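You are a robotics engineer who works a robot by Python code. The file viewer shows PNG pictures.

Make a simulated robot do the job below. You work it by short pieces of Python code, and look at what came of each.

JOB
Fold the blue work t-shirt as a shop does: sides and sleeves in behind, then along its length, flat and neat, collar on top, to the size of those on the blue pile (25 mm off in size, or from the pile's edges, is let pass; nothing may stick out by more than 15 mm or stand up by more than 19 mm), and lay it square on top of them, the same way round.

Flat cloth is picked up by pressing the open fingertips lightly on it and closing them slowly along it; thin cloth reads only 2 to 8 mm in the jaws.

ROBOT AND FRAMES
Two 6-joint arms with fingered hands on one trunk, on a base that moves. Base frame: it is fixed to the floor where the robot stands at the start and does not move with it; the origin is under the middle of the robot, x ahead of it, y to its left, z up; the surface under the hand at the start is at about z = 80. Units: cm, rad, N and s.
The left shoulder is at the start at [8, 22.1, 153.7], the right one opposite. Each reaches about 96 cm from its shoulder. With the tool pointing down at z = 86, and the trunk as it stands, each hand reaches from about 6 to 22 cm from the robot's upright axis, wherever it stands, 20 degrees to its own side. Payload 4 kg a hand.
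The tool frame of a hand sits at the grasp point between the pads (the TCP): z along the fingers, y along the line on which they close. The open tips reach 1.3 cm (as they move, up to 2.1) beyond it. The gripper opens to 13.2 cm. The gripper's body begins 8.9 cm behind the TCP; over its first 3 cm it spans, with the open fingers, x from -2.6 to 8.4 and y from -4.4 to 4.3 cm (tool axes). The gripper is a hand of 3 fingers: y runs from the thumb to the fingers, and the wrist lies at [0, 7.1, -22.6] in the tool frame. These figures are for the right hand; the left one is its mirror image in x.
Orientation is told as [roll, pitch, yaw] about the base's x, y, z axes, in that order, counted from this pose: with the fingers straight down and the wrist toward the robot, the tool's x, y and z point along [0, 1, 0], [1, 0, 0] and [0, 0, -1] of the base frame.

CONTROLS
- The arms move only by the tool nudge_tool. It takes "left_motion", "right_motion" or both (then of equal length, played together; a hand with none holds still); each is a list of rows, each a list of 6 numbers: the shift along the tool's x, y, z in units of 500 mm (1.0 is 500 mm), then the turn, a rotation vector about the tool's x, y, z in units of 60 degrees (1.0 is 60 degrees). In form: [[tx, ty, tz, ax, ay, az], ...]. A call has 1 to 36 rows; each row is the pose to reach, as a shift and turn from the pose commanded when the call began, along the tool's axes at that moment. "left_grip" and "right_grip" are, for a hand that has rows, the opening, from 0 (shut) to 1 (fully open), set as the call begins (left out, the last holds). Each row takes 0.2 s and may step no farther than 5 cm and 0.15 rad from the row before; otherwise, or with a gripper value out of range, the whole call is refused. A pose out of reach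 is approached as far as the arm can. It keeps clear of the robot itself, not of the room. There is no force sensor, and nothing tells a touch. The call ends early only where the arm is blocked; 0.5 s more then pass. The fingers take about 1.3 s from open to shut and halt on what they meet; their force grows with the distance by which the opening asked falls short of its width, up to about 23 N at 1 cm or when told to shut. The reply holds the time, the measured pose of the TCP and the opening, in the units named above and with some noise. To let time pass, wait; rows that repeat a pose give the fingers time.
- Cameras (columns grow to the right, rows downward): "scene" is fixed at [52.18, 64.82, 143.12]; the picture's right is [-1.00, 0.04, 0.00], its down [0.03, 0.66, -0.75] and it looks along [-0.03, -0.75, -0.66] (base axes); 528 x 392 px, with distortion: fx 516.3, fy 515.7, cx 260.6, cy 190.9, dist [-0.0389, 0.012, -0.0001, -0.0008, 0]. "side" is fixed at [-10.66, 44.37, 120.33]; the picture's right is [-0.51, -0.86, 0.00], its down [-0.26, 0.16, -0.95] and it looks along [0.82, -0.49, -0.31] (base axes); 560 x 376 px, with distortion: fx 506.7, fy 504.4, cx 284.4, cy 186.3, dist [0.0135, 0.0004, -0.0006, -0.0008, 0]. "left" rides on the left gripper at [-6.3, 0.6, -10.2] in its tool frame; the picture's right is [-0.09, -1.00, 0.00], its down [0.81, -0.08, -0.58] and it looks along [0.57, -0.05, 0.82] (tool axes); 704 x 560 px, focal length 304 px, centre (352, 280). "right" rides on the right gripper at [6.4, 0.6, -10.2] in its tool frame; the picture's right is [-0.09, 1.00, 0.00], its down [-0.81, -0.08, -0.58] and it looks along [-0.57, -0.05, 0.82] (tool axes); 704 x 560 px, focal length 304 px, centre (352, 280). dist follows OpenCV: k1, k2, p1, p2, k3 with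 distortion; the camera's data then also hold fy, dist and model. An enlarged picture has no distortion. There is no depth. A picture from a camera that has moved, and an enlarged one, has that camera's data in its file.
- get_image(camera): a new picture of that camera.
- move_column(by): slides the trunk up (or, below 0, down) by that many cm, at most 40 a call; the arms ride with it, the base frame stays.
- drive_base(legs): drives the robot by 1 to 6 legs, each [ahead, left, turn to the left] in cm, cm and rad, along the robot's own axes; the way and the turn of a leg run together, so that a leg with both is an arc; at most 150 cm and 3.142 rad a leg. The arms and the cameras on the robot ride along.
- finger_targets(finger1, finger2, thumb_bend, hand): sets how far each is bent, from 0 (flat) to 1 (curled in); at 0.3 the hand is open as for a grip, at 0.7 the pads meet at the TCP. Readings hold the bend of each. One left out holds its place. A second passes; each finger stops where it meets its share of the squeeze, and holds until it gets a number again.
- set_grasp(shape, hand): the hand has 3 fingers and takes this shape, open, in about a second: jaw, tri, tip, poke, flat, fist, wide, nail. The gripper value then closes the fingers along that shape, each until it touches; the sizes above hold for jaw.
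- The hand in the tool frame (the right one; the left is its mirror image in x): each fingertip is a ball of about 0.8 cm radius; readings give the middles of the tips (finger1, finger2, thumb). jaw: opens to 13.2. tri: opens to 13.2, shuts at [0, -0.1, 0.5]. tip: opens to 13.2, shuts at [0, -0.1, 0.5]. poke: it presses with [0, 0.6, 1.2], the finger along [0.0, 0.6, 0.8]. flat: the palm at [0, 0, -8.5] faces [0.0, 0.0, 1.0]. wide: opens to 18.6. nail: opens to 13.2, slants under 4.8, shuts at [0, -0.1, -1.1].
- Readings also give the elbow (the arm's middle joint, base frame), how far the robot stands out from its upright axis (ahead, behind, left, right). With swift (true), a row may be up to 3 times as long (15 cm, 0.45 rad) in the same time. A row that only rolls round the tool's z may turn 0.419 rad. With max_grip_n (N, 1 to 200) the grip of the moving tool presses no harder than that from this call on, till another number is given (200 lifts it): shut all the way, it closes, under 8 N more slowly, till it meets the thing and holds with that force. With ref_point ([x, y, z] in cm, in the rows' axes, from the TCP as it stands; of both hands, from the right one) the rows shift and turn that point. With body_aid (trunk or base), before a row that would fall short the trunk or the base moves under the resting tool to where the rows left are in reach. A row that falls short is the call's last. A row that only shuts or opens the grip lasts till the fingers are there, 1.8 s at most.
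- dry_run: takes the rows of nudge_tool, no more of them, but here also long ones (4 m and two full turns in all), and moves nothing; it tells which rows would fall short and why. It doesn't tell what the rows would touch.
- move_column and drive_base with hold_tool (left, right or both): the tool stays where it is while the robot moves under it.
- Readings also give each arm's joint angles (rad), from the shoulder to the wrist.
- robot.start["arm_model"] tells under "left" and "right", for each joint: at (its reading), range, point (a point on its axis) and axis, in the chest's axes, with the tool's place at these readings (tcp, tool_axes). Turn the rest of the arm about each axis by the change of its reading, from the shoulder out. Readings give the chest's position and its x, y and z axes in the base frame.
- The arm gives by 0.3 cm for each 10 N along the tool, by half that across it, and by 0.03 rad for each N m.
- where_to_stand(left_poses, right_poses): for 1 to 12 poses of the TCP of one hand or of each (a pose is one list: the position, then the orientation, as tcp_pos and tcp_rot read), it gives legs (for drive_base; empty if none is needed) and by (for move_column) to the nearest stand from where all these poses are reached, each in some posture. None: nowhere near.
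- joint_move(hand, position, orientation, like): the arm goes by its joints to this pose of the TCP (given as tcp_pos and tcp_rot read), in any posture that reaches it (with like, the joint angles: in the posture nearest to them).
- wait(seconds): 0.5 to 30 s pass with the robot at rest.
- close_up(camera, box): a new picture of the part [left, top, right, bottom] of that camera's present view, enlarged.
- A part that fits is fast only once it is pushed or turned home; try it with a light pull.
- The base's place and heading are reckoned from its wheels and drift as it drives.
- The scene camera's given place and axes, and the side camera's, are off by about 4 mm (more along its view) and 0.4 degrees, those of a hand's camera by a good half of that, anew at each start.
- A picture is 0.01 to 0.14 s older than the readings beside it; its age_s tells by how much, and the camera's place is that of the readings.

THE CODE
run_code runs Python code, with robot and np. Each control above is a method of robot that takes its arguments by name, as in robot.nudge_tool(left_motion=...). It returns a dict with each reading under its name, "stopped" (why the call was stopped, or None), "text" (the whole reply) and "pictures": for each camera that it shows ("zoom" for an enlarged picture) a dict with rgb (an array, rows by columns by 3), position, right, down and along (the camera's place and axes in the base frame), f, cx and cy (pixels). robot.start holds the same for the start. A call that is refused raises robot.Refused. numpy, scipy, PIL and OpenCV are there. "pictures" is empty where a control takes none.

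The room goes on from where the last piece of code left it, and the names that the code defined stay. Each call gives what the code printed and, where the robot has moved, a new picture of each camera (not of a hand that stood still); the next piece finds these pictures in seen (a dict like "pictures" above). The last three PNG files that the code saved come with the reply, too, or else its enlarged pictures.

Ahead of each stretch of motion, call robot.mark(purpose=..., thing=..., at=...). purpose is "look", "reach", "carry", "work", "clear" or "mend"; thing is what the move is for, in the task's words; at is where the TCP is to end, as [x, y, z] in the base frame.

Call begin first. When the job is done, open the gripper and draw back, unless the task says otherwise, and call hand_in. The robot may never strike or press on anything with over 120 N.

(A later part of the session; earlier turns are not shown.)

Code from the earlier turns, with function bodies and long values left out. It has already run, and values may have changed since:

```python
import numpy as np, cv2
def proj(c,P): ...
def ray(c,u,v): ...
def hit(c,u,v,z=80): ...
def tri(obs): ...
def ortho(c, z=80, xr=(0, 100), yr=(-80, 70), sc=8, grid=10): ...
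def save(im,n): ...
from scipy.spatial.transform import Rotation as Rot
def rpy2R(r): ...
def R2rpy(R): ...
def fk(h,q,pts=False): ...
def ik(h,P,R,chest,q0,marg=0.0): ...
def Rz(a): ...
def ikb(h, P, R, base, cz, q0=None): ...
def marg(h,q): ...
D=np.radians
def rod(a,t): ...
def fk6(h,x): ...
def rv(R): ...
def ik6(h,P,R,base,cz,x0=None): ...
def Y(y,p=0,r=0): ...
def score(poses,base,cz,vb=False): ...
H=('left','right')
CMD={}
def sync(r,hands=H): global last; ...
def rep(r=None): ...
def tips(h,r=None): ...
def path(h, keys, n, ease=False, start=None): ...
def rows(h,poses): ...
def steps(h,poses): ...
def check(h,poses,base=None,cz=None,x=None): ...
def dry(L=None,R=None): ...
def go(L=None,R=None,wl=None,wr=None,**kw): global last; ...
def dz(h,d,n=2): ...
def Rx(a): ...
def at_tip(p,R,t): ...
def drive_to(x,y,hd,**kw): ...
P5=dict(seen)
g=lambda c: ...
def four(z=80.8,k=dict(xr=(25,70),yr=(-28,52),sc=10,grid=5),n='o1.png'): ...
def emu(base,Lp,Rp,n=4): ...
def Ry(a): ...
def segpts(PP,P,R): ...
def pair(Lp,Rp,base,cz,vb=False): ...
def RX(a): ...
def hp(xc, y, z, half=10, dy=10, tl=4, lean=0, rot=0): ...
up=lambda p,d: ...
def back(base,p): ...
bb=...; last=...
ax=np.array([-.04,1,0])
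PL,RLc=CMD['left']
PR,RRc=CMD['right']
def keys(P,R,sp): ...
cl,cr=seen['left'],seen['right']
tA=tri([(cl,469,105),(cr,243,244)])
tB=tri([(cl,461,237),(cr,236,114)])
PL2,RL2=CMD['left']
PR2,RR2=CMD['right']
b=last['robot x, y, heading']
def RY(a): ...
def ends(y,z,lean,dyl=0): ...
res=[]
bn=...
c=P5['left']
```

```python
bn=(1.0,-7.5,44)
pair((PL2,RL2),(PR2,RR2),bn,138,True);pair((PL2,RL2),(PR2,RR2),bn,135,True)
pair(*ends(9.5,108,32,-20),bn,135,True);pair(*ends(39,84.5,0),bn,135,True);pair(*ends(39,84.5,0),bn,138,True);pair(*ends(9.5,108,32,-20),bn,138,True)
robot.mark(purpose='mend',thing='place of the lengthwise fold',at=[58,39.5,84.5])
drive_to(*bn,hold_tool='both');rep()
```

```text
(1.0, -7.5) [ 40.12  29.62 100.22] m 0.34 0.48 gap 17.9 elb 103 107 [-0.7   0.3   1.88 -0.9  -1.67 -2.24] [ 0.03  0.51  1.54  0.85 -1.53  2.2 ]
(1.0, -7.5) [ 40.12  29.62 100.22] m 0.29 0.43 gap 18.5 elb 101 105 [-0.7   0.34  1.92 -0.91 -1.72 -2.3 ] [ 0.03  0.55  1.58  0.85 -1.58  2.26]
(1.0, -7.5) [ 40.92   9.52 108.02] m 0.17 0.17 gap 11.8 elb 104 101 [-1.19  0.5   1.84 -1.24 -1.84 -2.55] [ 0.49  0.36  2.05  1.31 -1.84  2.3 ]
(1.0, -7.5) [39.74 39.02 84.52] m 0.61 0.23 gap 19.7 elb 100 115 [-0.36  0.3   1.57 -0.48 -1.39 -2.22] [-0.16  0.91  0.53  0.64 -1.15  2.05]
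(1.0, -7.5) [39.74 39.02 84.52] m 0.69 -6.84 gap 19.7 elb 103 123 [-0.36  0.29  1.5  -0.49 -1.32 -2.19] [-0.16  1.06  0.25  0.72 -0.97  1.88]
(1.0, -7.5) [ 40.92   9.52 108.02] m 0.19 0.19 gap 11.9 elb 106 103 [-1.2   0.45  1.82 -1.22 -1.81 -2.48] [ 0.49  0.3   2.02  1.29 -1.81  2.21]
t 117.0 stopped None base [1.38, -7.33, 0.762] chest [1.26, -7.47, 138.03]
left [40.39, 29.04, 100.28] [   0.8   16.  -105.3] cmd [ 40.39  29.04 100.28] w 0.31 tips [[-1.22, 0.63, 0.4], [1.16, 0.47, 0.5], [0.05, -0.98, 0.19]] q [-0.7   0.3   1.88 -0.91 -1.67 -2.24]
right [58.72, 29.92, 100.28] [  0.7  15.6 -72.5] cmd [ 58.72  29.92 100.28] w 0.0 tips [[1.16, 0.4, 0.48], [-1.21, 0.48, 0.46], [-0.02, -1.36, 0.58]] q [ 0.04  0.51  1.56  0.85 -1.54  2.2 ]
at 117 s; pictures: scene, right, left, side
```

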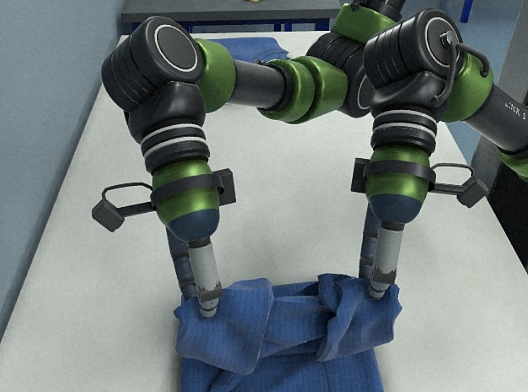

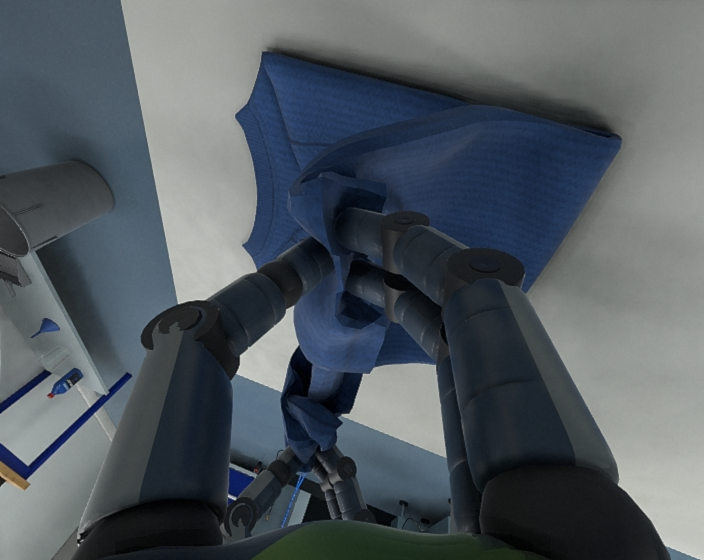

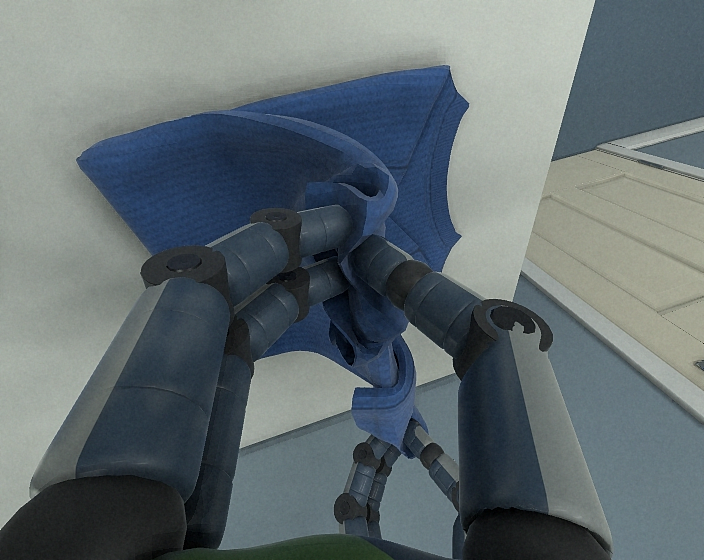

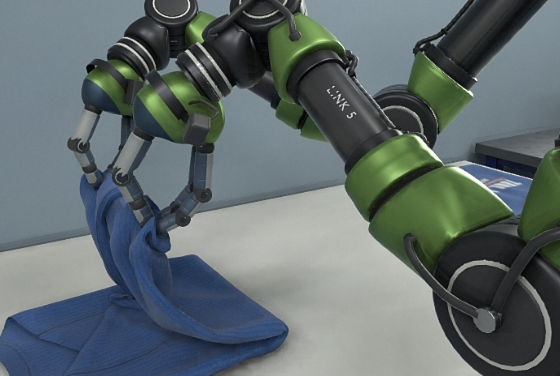

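```python
sync(robot.move_column(by=-4.0))
PL2=np.array([40.39,29.04,100.28]);PR2=np.array([58.72,29.92,100.28])
def ends(y,z,lean,dyl=0,sk=0): return (PL2+ax*(y-29.04)+[0,0,z-100.28],RX(lean)@Rz(D(dyl))@RLc),(PR2+ax*(y+sk-29.04)+[0,0,z-100.28],RX(lean)@RRc)
def two(K,n):
    return path('left',[(t,*p[0]) for t,p in K],n),path('right',[(t,*p[1]) for t,p in K],n)
L,Rr=two([(.4,ends(21,103.5,24,-8)),(.75,ends(13.5,108,30,-16)),(1,ends(9,108.5,32,-20))],12)
check('left',L);check('right',Rr);d=dry(L,Rr);print(d['text'][:300])
assert 'every row' in d['text']
r=go(L,Rr);rep()
```

```text
left steps (np.float64(2.33), np.float64(0.046)) err 0.00 margin 0.15 elbow z 100 wrist x 37
right steps (np.float64(2.32), np.float64(0.028)) err 0.00 margin 0.15 elbow z 101 wrist x 63
every row is in reach
left fingertips at the last pose, as now bent (base frame): [[39.9, 9.3, 108.1], [42.0, 8.3, 107.6], [41.8, 9.9, 108.6]]
right fingertips at the last pose, as now bent (base frame): [[60.7, 10.2, 107.9], [58.5, 9.4, 107.6], [59.1, 11.2, 108.6]]
t 122.7 stopped None base [1.37, -7.33, 0.762] chest [1.28, -7.66, 134.1]
left [41.26, 9.03, 108.47] [ -14.1   24.6 -128. ] cmd [ 41.19   9.   108.5 ] w 0.31 tips [[-1.22, 0.63, 0.4], [1.24, 0.39, 0.5], [0.05, -0.98, 0.19]] q [-1.19  0.53  1.84 -1.25 -1.85 -2.57]
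right [59.54, 9.89, 108.39] [  5.3  28.9 -70.4] cmd [ 59.52   9.88 108.5 ] w 0.0 tips [[1.16, 0.4, 0.48], [-1.21, 0.48, 0.46], [-0.02, -1.36, 0.58]] q [ 0.49  0.39  2.06  1.33 -1.85  2.33]
at 123 s; pictures: scene, right, left, side
```

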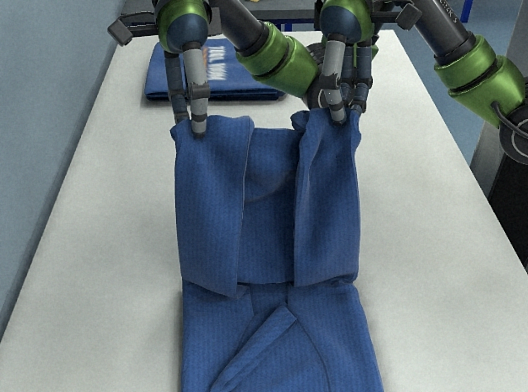

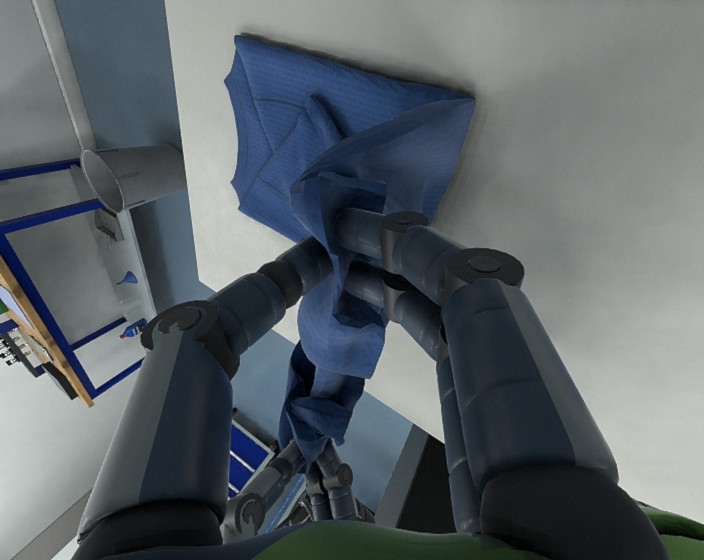

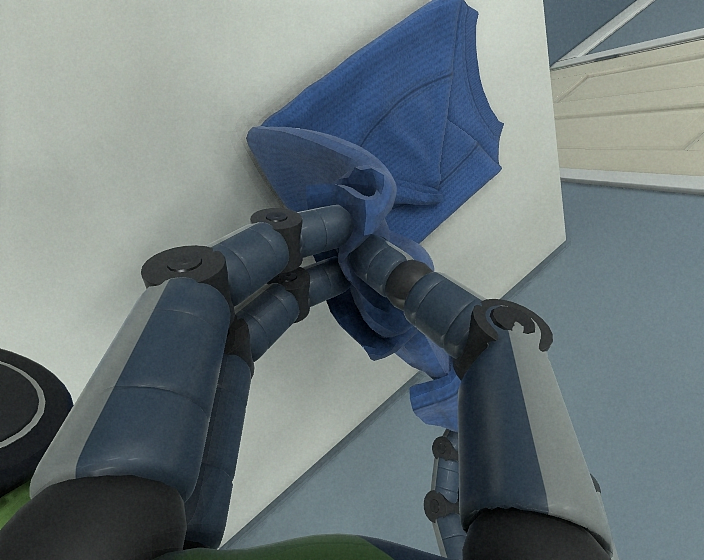

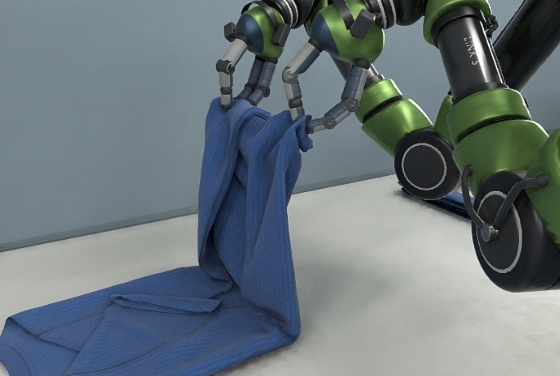

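```python
cl,cr=seen['left'],seen['right']
for z in (81,82): print('nose',hit(cl,247,132,z),hit(cr,475,98,z))
print('far shoulder',hit(cr,236,37,80.8),hit(cl,500,170,80.8),'tips',hit(cr,224,80,80.3),hit(cr,231,181,80.3),hit(cl,478,12,80.3),hit(cl,503,125,80.3))
four(k=dict(xr=(28,72),yr=(-10,60),sc=10,grid=5))
a=robot.close_up(camera='side',box=[170,220,330,360]);save(a['pictures']['zoom']['rgb'],'a.png')
```

```text
nose [36.73 12.65 81.  ] [63.86 12.41 81.  ]
nose [36.69 12.5  82.  ] [63.93 12.24 82.  ]
far shoulder [62.65 44.35 80.8 ] [62.26 43.85 80.8 ] tips [57.11 47.46 80.3 ] [41.94 46.99 80.3 ] [40.89 46.87 80.3 ] [56.28 46.95 80.3 ]
at 123 s; pictures: o1.png, a.png
```

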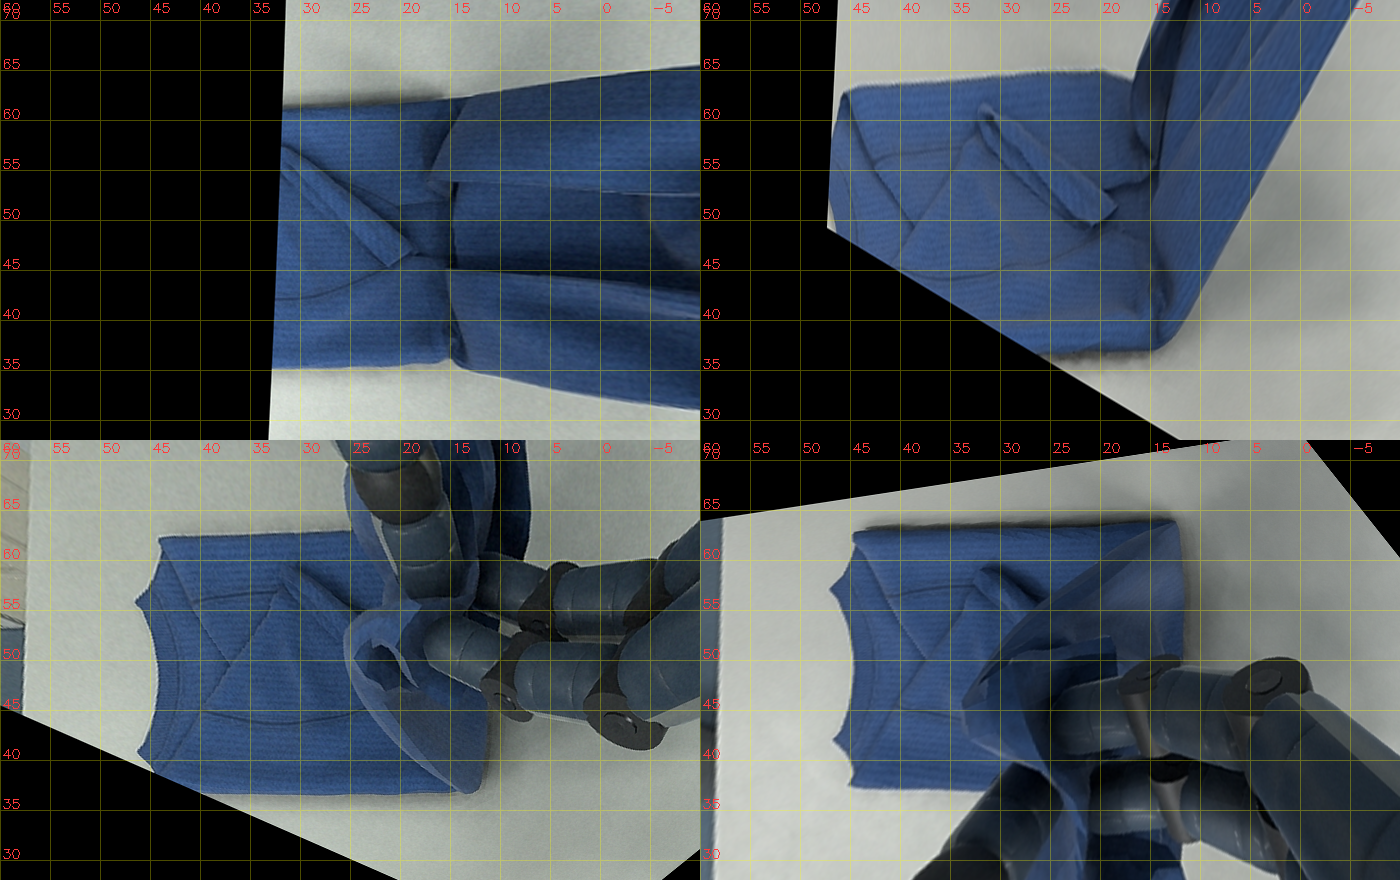

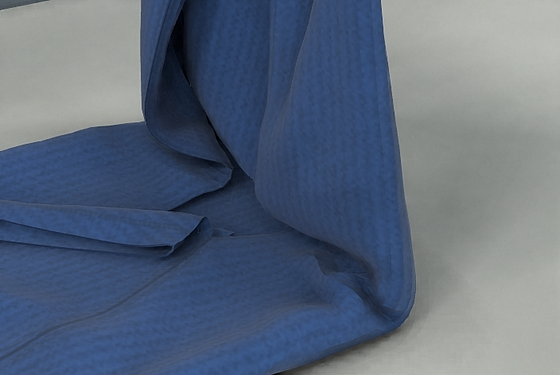

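```python
robot.mark(purpose='work',thing='fold the blue t-shirt along its length',at=[58.5,37.5,85])
L,Rr=two([(.16,ends(7.5,104.5,30,-18)),(.42,ends(16.5,100,20,-12)),(.72,ends(27,92,8,-4)),(1,ends(35,86,0,0))],22)
check('left',L);check('right',Rr);d=dry(L,Rr);print(d['text'][:300])
assert 'every row' in d['text']
r=go(L,Rr);rep();four(z=81.3,k=dict(xr=(28,72),yr=(0,60),sc=12,grid=5))
```

```text
left steps (np.float64(2.21), np.float64(0.041)) err 0.00 margin 0.14 elbow z 99 wrist x 37
right steps (np.float64(2.21), np.float64(0.036)) err 0.00 margin 0.14 elbow z 100 wrist x 63
every row is in reach
left fingertips at the last pose, as now bent (base frame): [[38.9, 34.6, 85.5], [41.3, 34.3, 85.6], [40.5, 35.9, 85.6]]
right fingertips at the last pose, as now bent (base frame): [[59.7, 35.9, 85.3], [57.5, 35.1, 85.5], [58.1, 37.1, 85.4]]
t 128.4 stopped None base [1.37, -7.32, 0.762] chest [1.25, -7.4, 134.1]
left [40.15, 35.0, 85.94] [   5.    -1.5 -104.4] cmd [40.15 35.   86.  ] w 0.33 tips [[-1.22, 0.63, 0.4], [1.2, 0.5, 0.51], [0.02, -0.93, 0.17]] q [-0.44  0.29  1.67 -0.51 -1.5  -2.2 ]
right [58.46, 35.92, 85.96] [ -4.8  -1.5 -73. ] cmd [58.48 35.88 86.  ] w 0.0 tips [[1.16, 0.4, 0.48], [-1.21, 0.48, 0.46], [-0.06, -1.38, 0.39]] q [-0.12  0.74  0.93  0.6  -1.36  2.15]
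at 129 s; pictures: scene, right, left, side, o1.png
```

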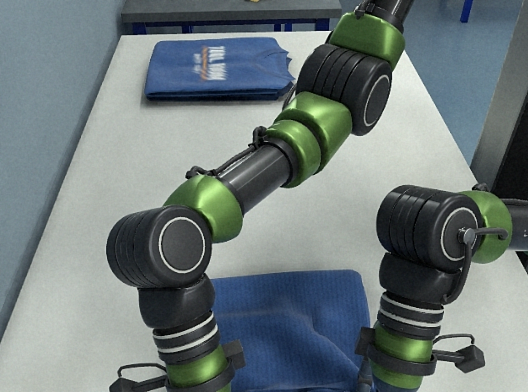

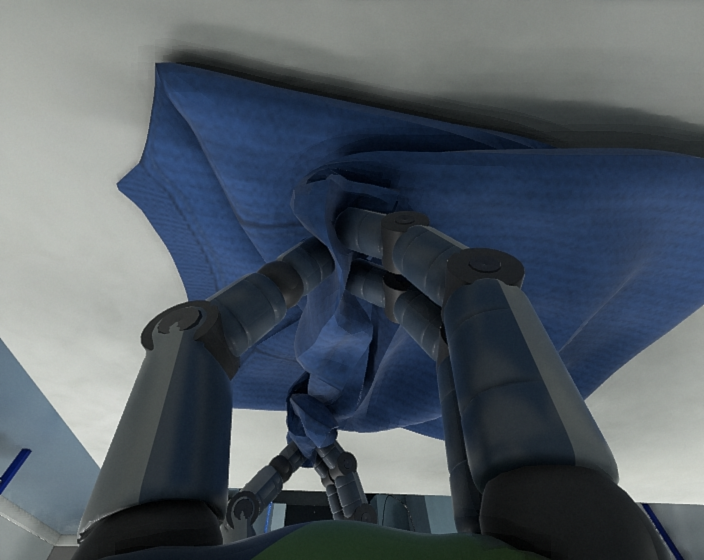

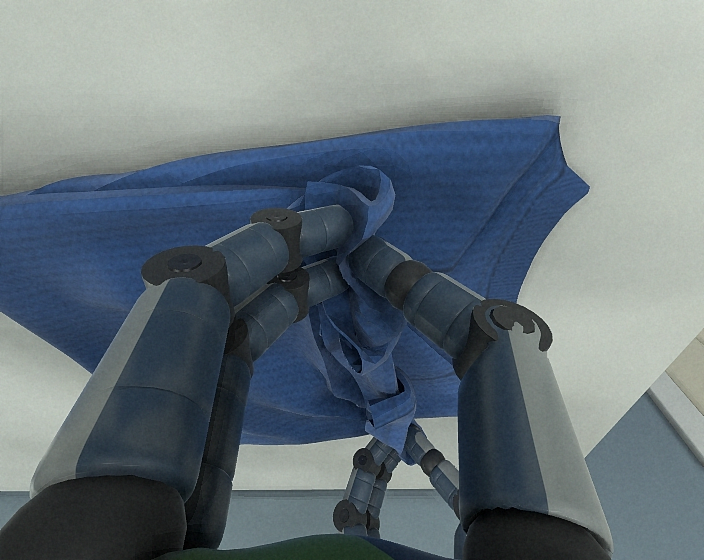

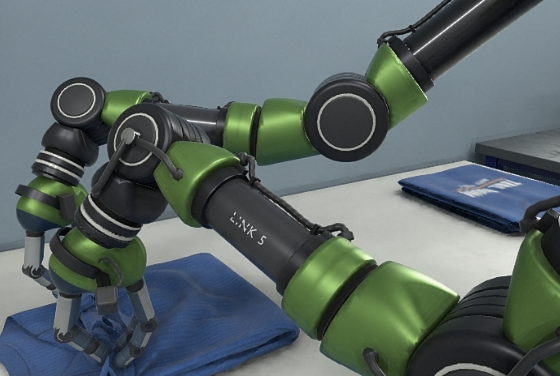

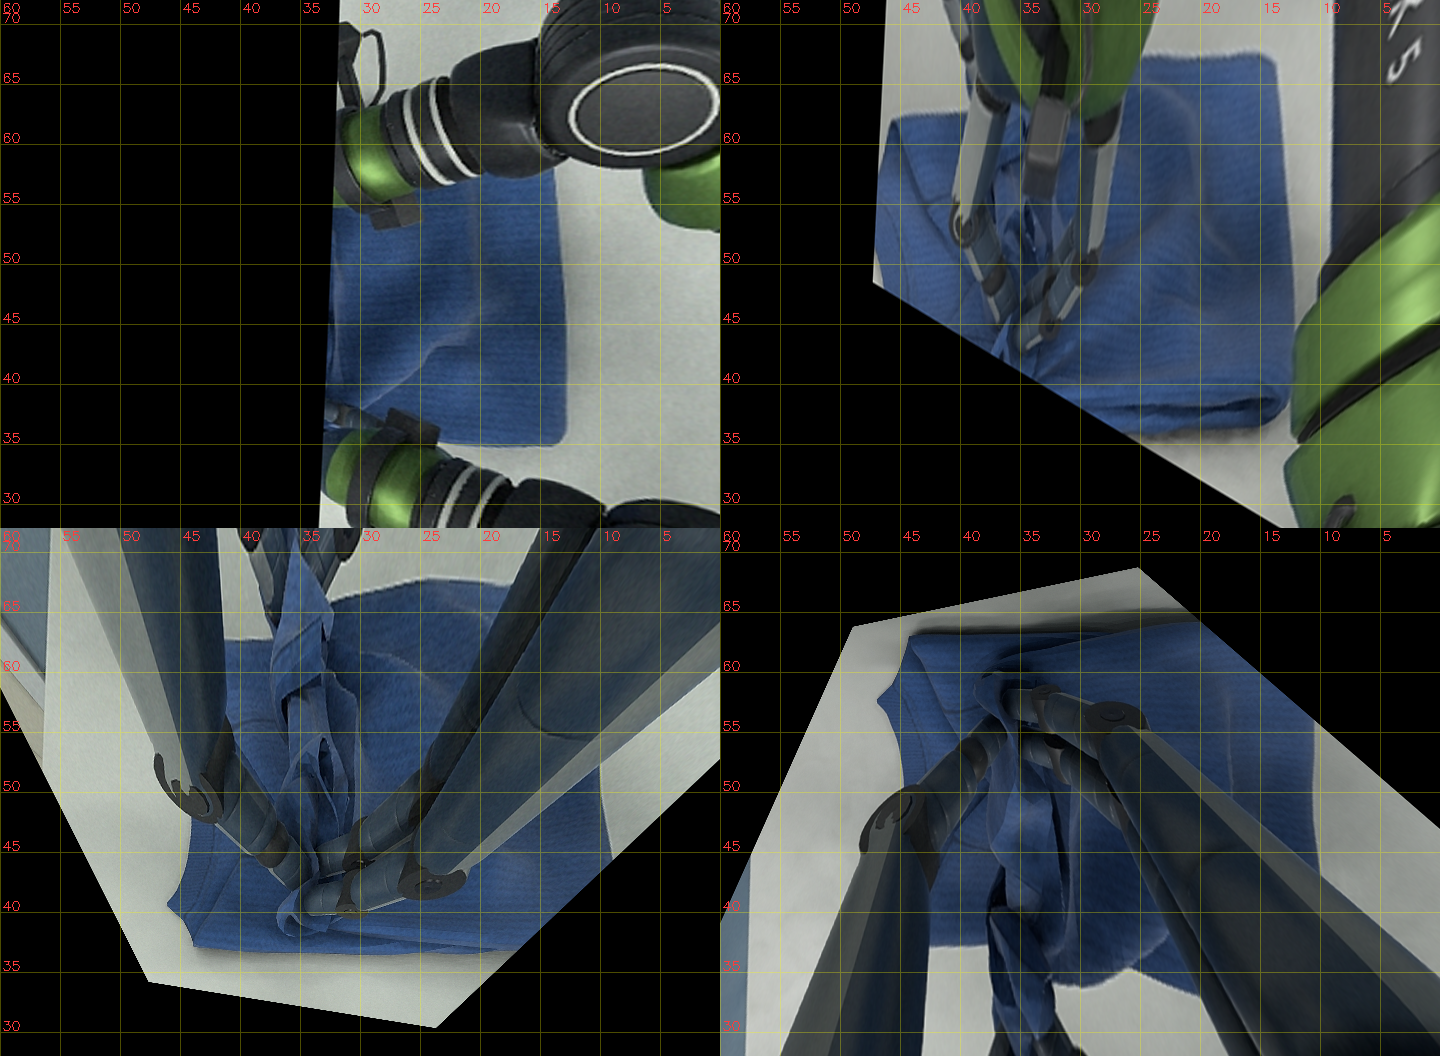

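```python
L,Rr=two([(1,ends(37,84.7,-3,0,-.2))],5)
check('left',L);check('right',Rr);d=dry(L,Rr);print(d['text'][:100])
assert 'every row' in d['text']
r=go(L,Rr);rep()
a=robot.close_up(camera='side',box=[0,270,170,376]);b=robot.close_up(camera='left',box=[220,130,480,470]);c=robot.close_up(camera='right',box=[210,130,470,470])
```

```text
left steps (np.float64(0.48), np.float64(0.01)) err 0.01 margin 0.51 elbow z 99 wrist x 37
right steps (np.float64(0.44), np.float64(0.01)) err 0.00 margin 0.41 elbow z 109 wrist x 62
every row is in reach
left fingertips at the last pose, as now bent (base frame): [[38.8, 36.5, 84.2
t 130.1 stopped None base [1.37, -7.32, 0.762] chest [1.25, -7.39, 134.1]
left [40.05, 37.05, 84.7] [   5.9   -4.2 -104.1] cmd [40.07 37.   84.7 ] w 0.33 tips [[-1.22, 0.63, 0.4], [1.2, 0.5, 0.51], [0.02, -0.93, 0.17]] q [-0.37  0.31  1.62 -0.44 -1.46 -2.22]
right [58.46, 37.77, 84.61] [ -5.6  -4.2 -73. ] cmd [58.41 37.68 84.7 ] w 0.0 tips [[1.16, 0.4, 0.48], [-1.21, 0.48, 0.46], [-0.06, -1.38, 0.39]] q [-0.15  0.85  0.69  0.58 -1.27  2.12]
at 130 s; pictures: scene, right, left, side, 208_zoom.png, 209_zoom.png, 210_zoom.png
```

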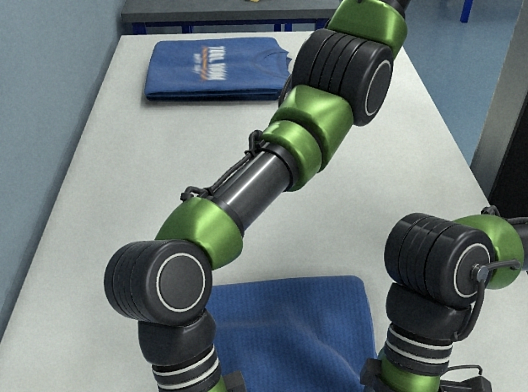

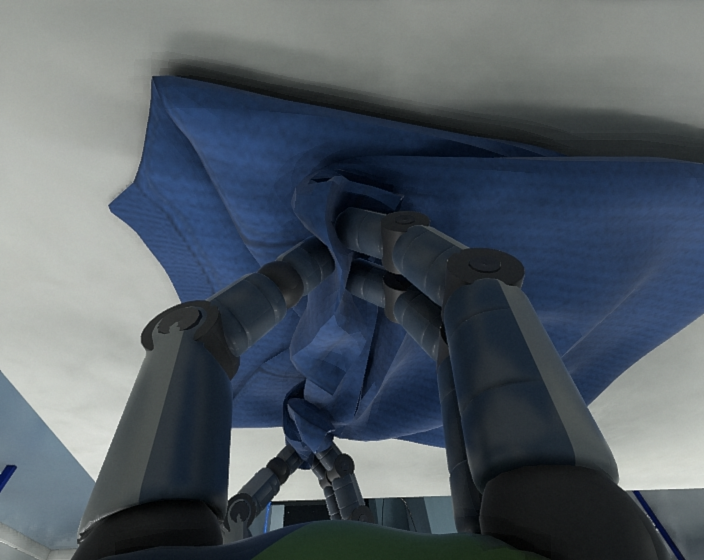

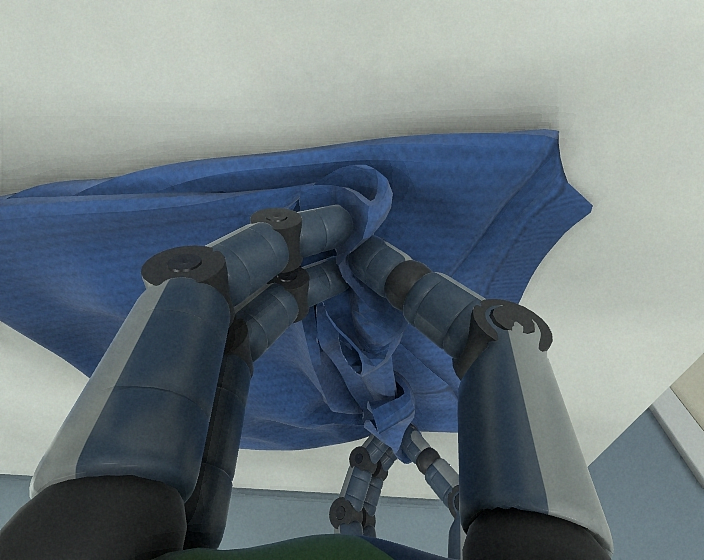

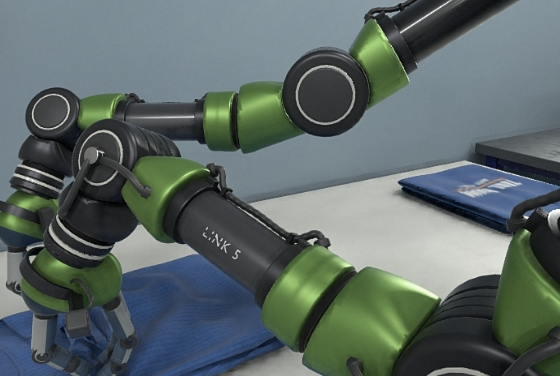

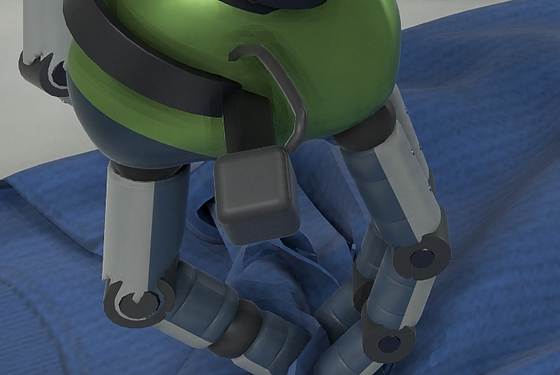

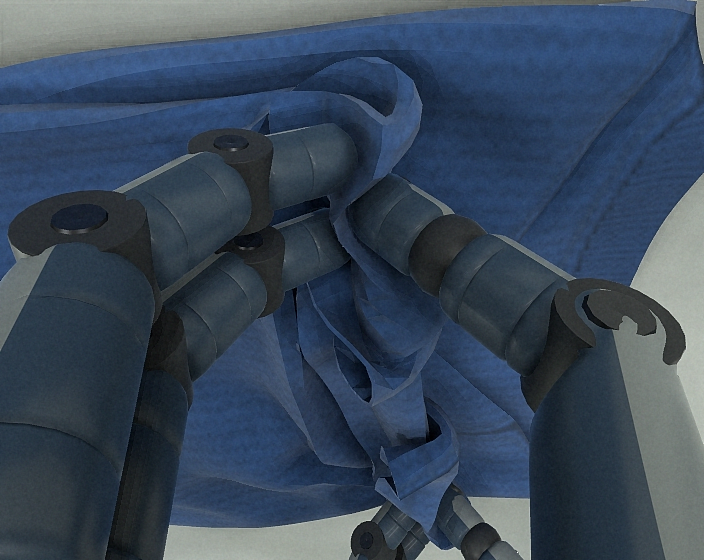

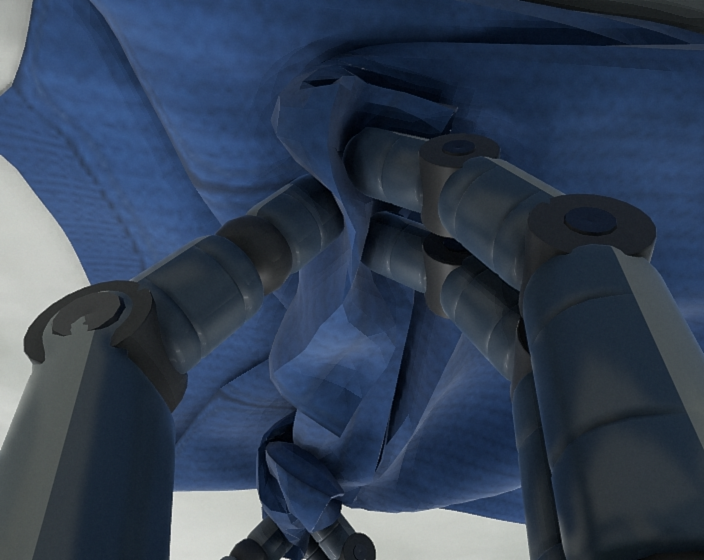

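```python
robot.mark(purpose='work',thing='let go of the hem and smooth it',at=[58.2,44,84.5])
for h in H: last=robot.finger_targets(finger1=.7,finger2=.7,thumb_bend=.35,hand=h)
rep()
b=robot.close_up(camera='left',box=[220,130,520,470]);c=robot.close_up(camera='right',box=[180,130,480,470])
```

```text
t 132.6 stopped None base [1.37, -7.32, 0.762] chest [1.25, -7.37, 134.1]
left [40.11, 37.01, 84.61] [   5.9   -4.2 -104.1] cmd [40.07 37.   84.7 ] w 6.03 tips [[-1.21, 0.77, 0.46], [1.12, 0.82, 0.48], [-0.01, -6.65, 0.44]] q [-0.38  0.31  1.61 -0.44 -1.46 -2.22]
right [58.46, 37.79, 84.61] [ -5.6  -4.2 -73. ] cmd [58.41 37.68 84.7 ] w 5.5 tips [[1.21, 0.81, 0.42], [-1.19, 0.82, 0.46], [0.01, -6.1, 0.58]] q [-0.15  0.85  0.69  0.58 -1.27  2.12]
at 133 s; pictures: scene, right, left, side, 214_zoom.png, 215_zoom.png
```

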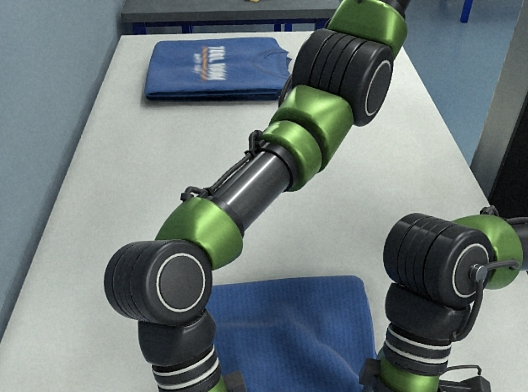

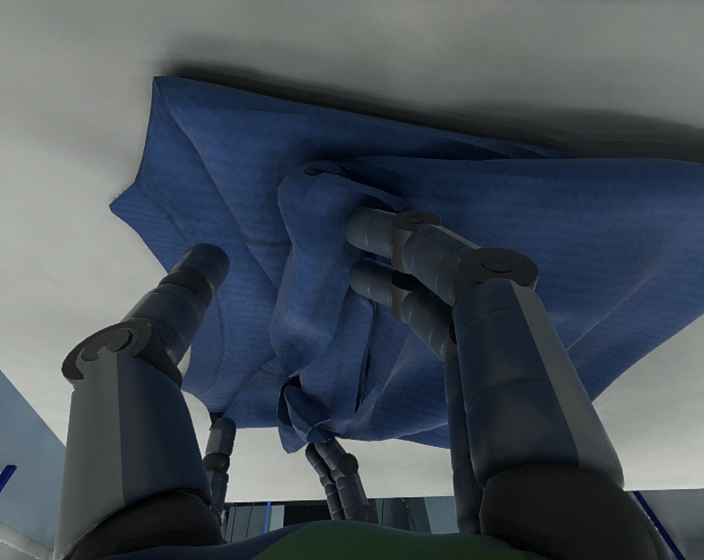

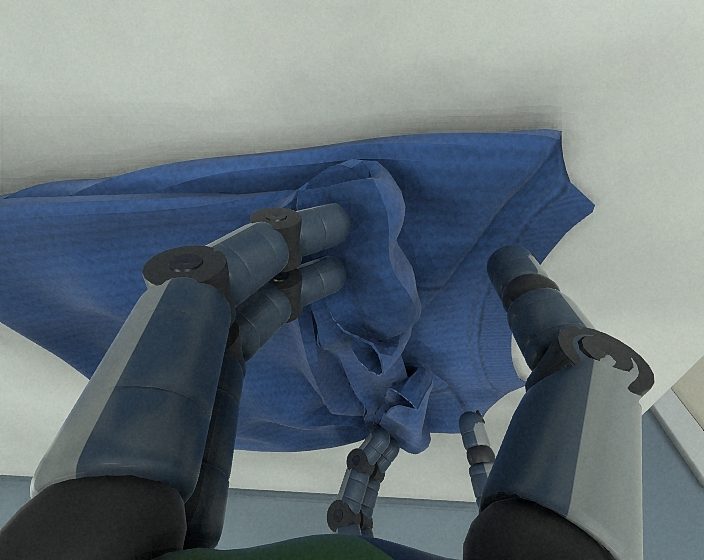

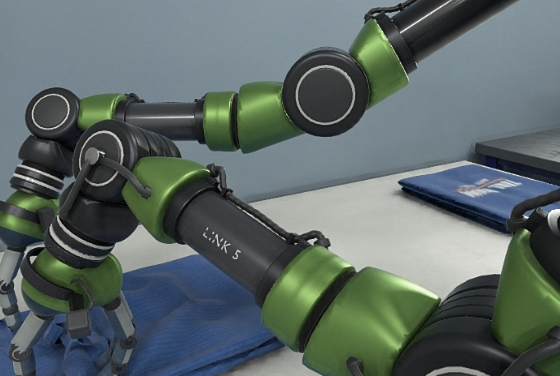

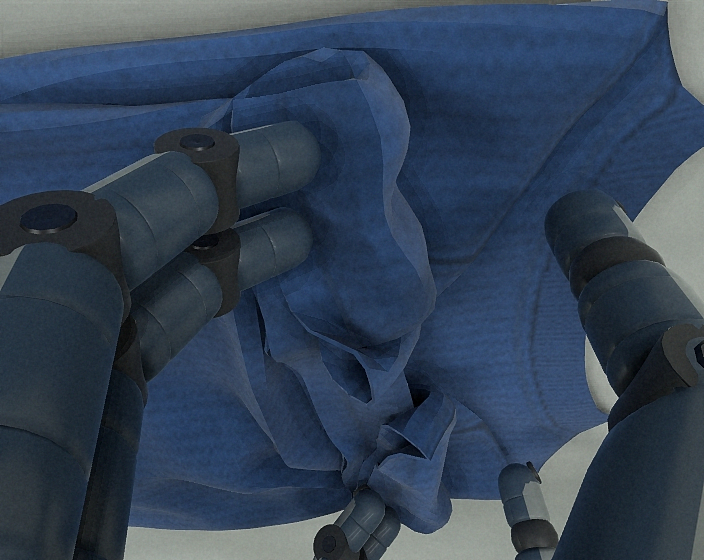

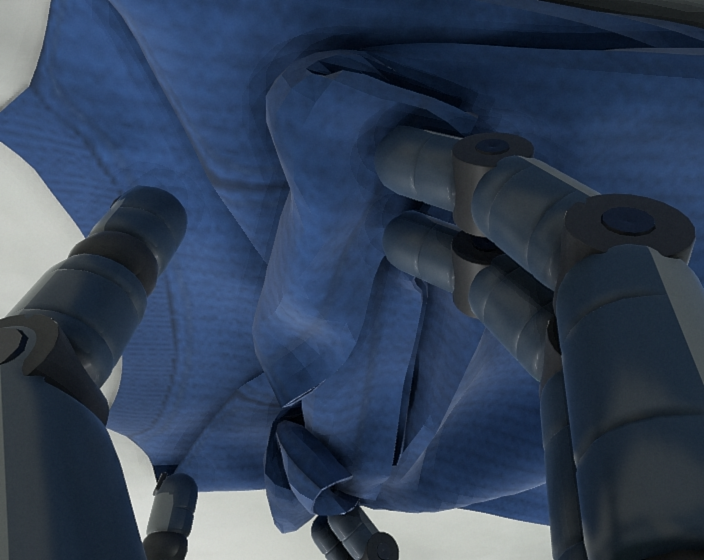

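```python
PLs,RLs=CMD['left'];PRs,RRs=CMD['right']
L=path('left',[(1,PLs+ax*4.5+[-.2,0,0],RX(5)@RLs)],7);Rr=path('right',[(1,PRs+ax*4.5+[.3,0,0],RX(7)@RRs)],7)
check('left',L);check('right',Rr);d=dry(L,Rr);print(d['text'][:100])
assert 'every row' in d['text']
r=go(L,Rr);rep()
b=robot.close_up(camera='left',box=[220,130,520,470]);c=robot.close_up(camera='right',box=[180,130,480,470])
```

```text
left steps (np.float64(0.65), np.float64(0.012)) err 0.01 margin 0.55 elbow z 99 wrist x 37
right steps (np.float64(0.64), np.float64(0.017)) err 0.01 margin 0.18 elbow z 112 wrist x 62
every row is in reach
left fingertips at the last pose, as now bent (base frame): [[38.4, 41.0, 84.0
t 134.7 stopped None base [1.37, -7.32, 0.762] chest [1.26, -7.35, 134.1]
left [39.69, 41.47, 84.64] [   4.4    0.5 -104.1] cmd [39.69 41.5  84.7 ] w 6.03 tips [[-1.21, 0.77, 0.46], [1.12, 0.82, 0.48], [-0.01, -6.65, 0.44]] q [-0.33  0.32  1.58 -0.5  -1.38 -2.26]
right [58.62, 42.49, 84.57] [ -3.8   2.4 -72.9] cmd [58.53 42.18 84.7 ] w 6.05 tips [[1.21, 0.81, 0.42], [-1.19, 0.82, 0.46], [0.08, -6.72, 0.38]] q [-0.16  1.01  0.36  0.72 -1.05  1.95]
at 135 s; pictures: scene, right, left, side, 219_zoom.png, 220_zoom.png
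```

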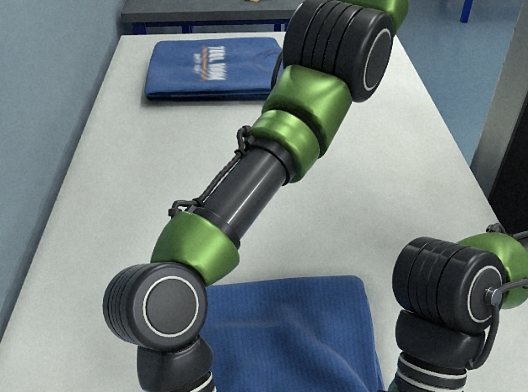

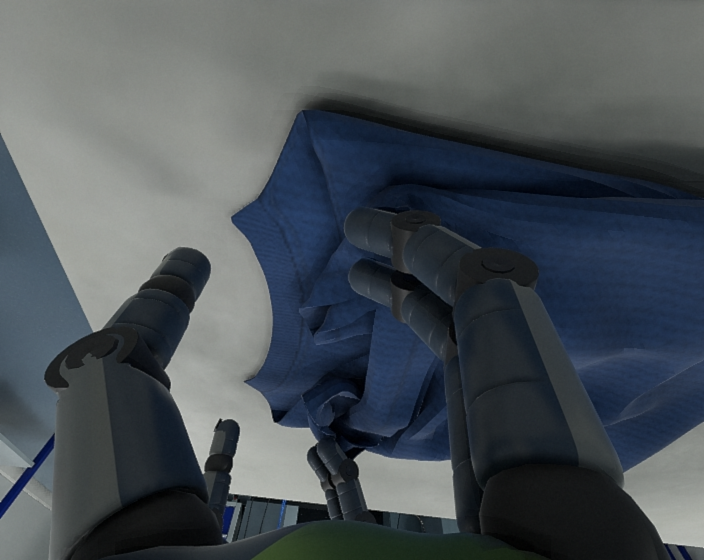

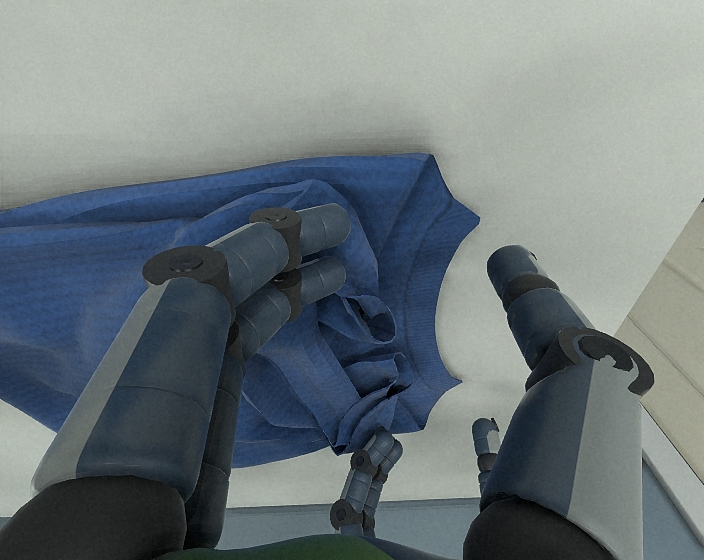

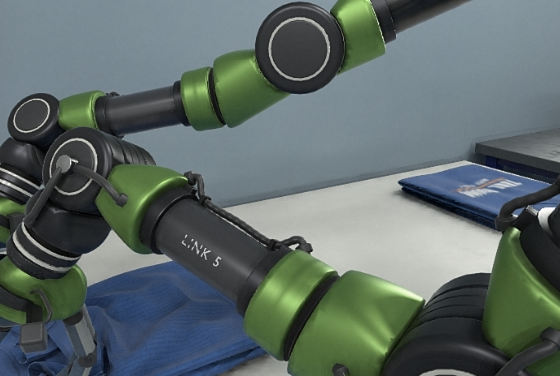

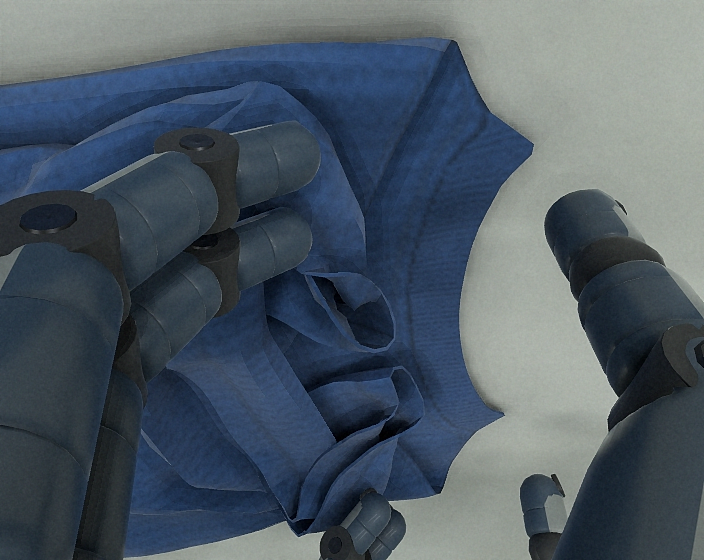

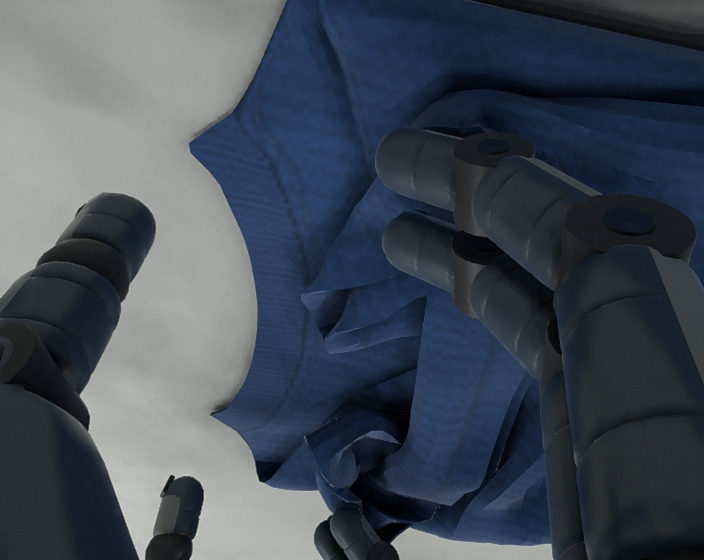

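```python
robot.mark(purpose='mend',thing='doubled hem',at=[57,30,90])
PLs2,RLs2=CMD['left'];PRs2,RRs2=CMD['right']
L=path('left',[(.4,PLs2+[0,-1,4],RLs2),(1,(40.5,30,91),Y(-98)@Ry(5))],9);Rr=path('right',[(.4,PRs2+[0,-1,4],RRs2),(1,(58.5,30.5,91),Y(-80)@Ry(-5))],9)
check('left',L);check('right',Rr);d=dry(L,Rr);print(d['text'][:100])
assert 'every row' in d['text']
r=go(L,Rr);rep()
a=robot.close_up(camera='side',box=[0,255,230,376]);b=robot.close_up(camera='left',box=[330,100,630,400]);c=robot.close_up(camera='right',box=[80,100,380,400])
```

```text
left steps (np.float64(2.84), np.float64(0.031)) err 0.00 margin 0.29 elbow z 100 wrist x 38
right steps (np.float64(2.89), np.float64(0.038)) err 0.00 margin 0.28 elbow z 105 wrist x 62
every row is in reach
left fingertips at the last pose, as now bent (base frame): [[39.3, 29.3, 90.3
t 137.4 stopped None base [1.37, -7.32, 0.762] chest [1.25, -7.47, 134.1]
left [40.53, 29.94, 90.96] [  5.2  -0.2 -98. ] cmd [40.5 30.  91. ] w 6.03 tips [[-1.21, 0.77, 0.46], [1.12, 0.82, 0.48], [-0.01, -6.65, 0.44]] q [-0.56  0.32  1.78 -0.63 -1.71 -2.09]
right [58.5, 30.52, 90.95] [ -4.8   0.  -79.9] cmd [58.5 30.5 91. ] w 6.05 tips [[1.21, 0.81, 0.42], [-1.19, 0.82, 0.46], [0.08, -6.72, 0.38]] q [-0.05  0.59  1.34  0.59 -1.53  2.34]
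at 137 s; pictures: scene, right, left, side, 224_zoom.png, 225_zoom.png, 226_zoom.png
```

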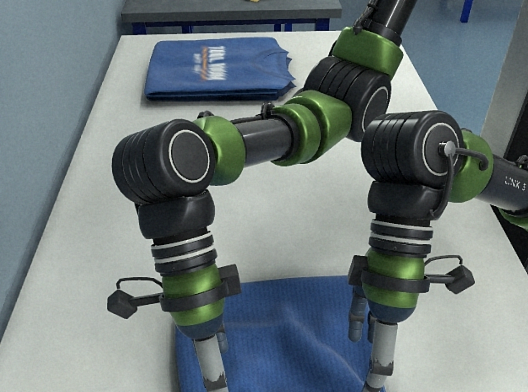

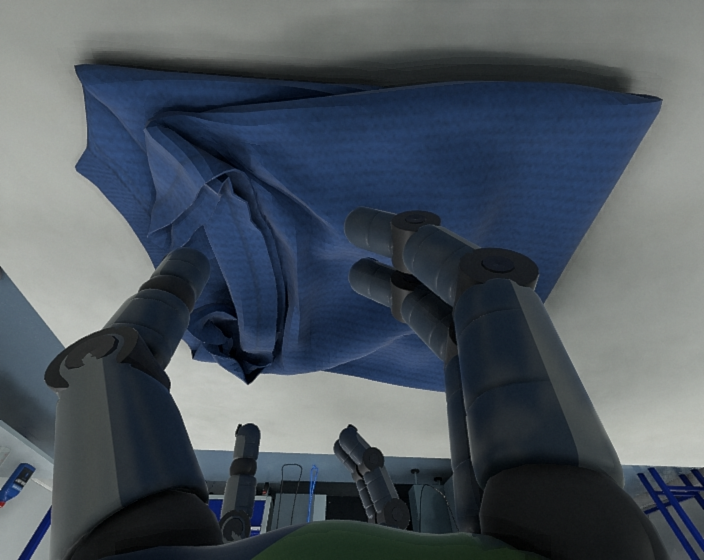

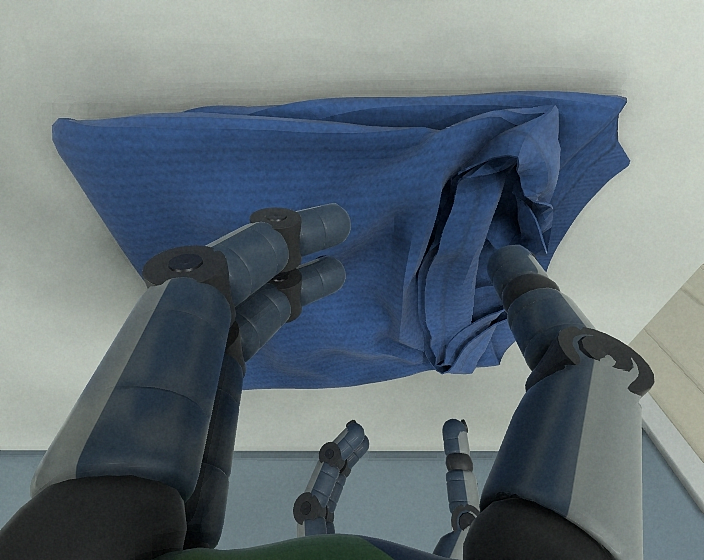

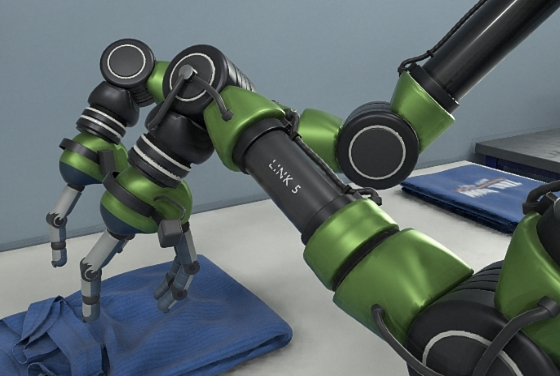

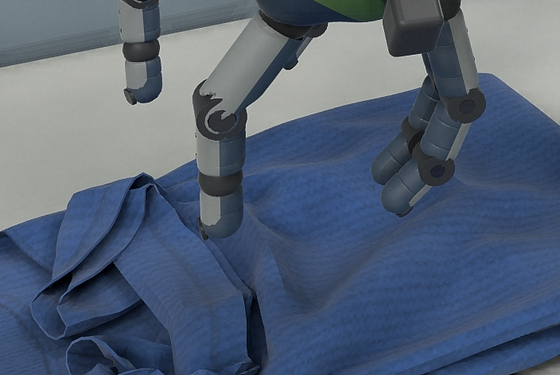

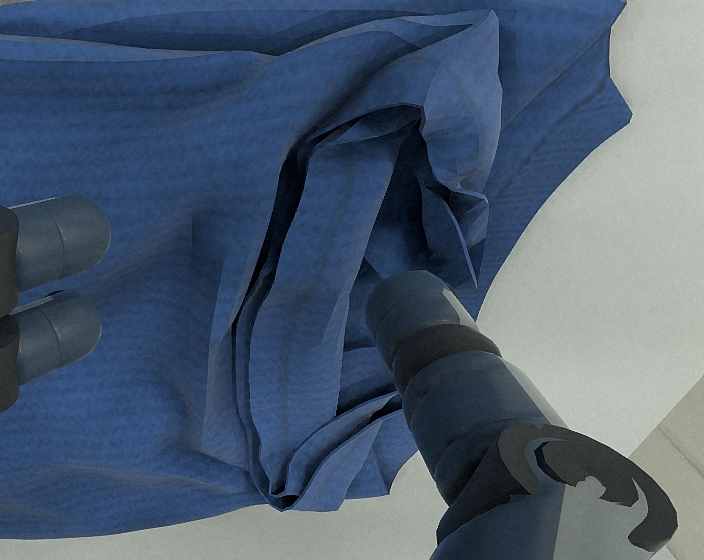

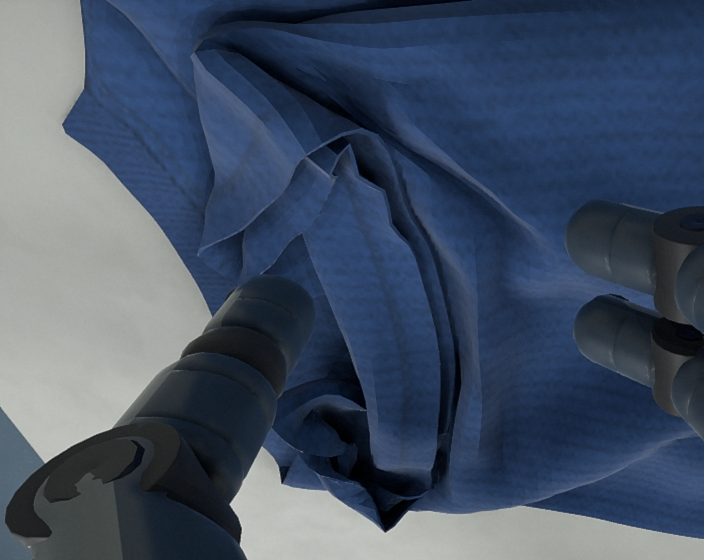

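```python
A,B,C=[x['pictures']['zoom'] for x in (a,b,c)]
print('far corner',tri([(C,362,128),(B,275,508)]),tri([(C,362,128),(A,148,174)]))
print('far inner',tri([(C,350,145),(B,283,497)]))
print('near corner',tri([(B,305,140),(C,433,490)]))
print('near top',tri([(B,415,105),(C,387,530)]))
print('far flap tip',tri([(C,197,253),(A,31,305)]))
k=dict(xr=(32,68),yr=(22,52),sc=18,grid=5)
cl,cr,cs=g('left'),g('right'),g('side')
save(np.vstack([np.hstack([ortho(c_,z=z,**k) for c_ in (cl,cr,cs)]) for z in (83,84.3)]),'o1.png')
```

```text
far corner (array([59.16, 37.13, 83.84]), [0.1580135256535848, 0.15801352565358917]) (array([59.18, 38.01, 83.58]), [0.9279919922026186, 0.9279919922026194])
far inner (array([58.54, 37.57, 83.63]), [0.08424336432676259, 0.08424336432677454])
near corner (array([40.33, 36.19, 83.05]), [0.37156538253592, 0.3715653825359096])
near top (array([38.88, 38.45, 84.54]), [0.26793940237136, 0.26793940237136876])
far flap tip (array([52.75, 45.37, 81.38]), [0.3461568794027236, 0.346156879402728])
at 137 s; pictures: o1.png
```

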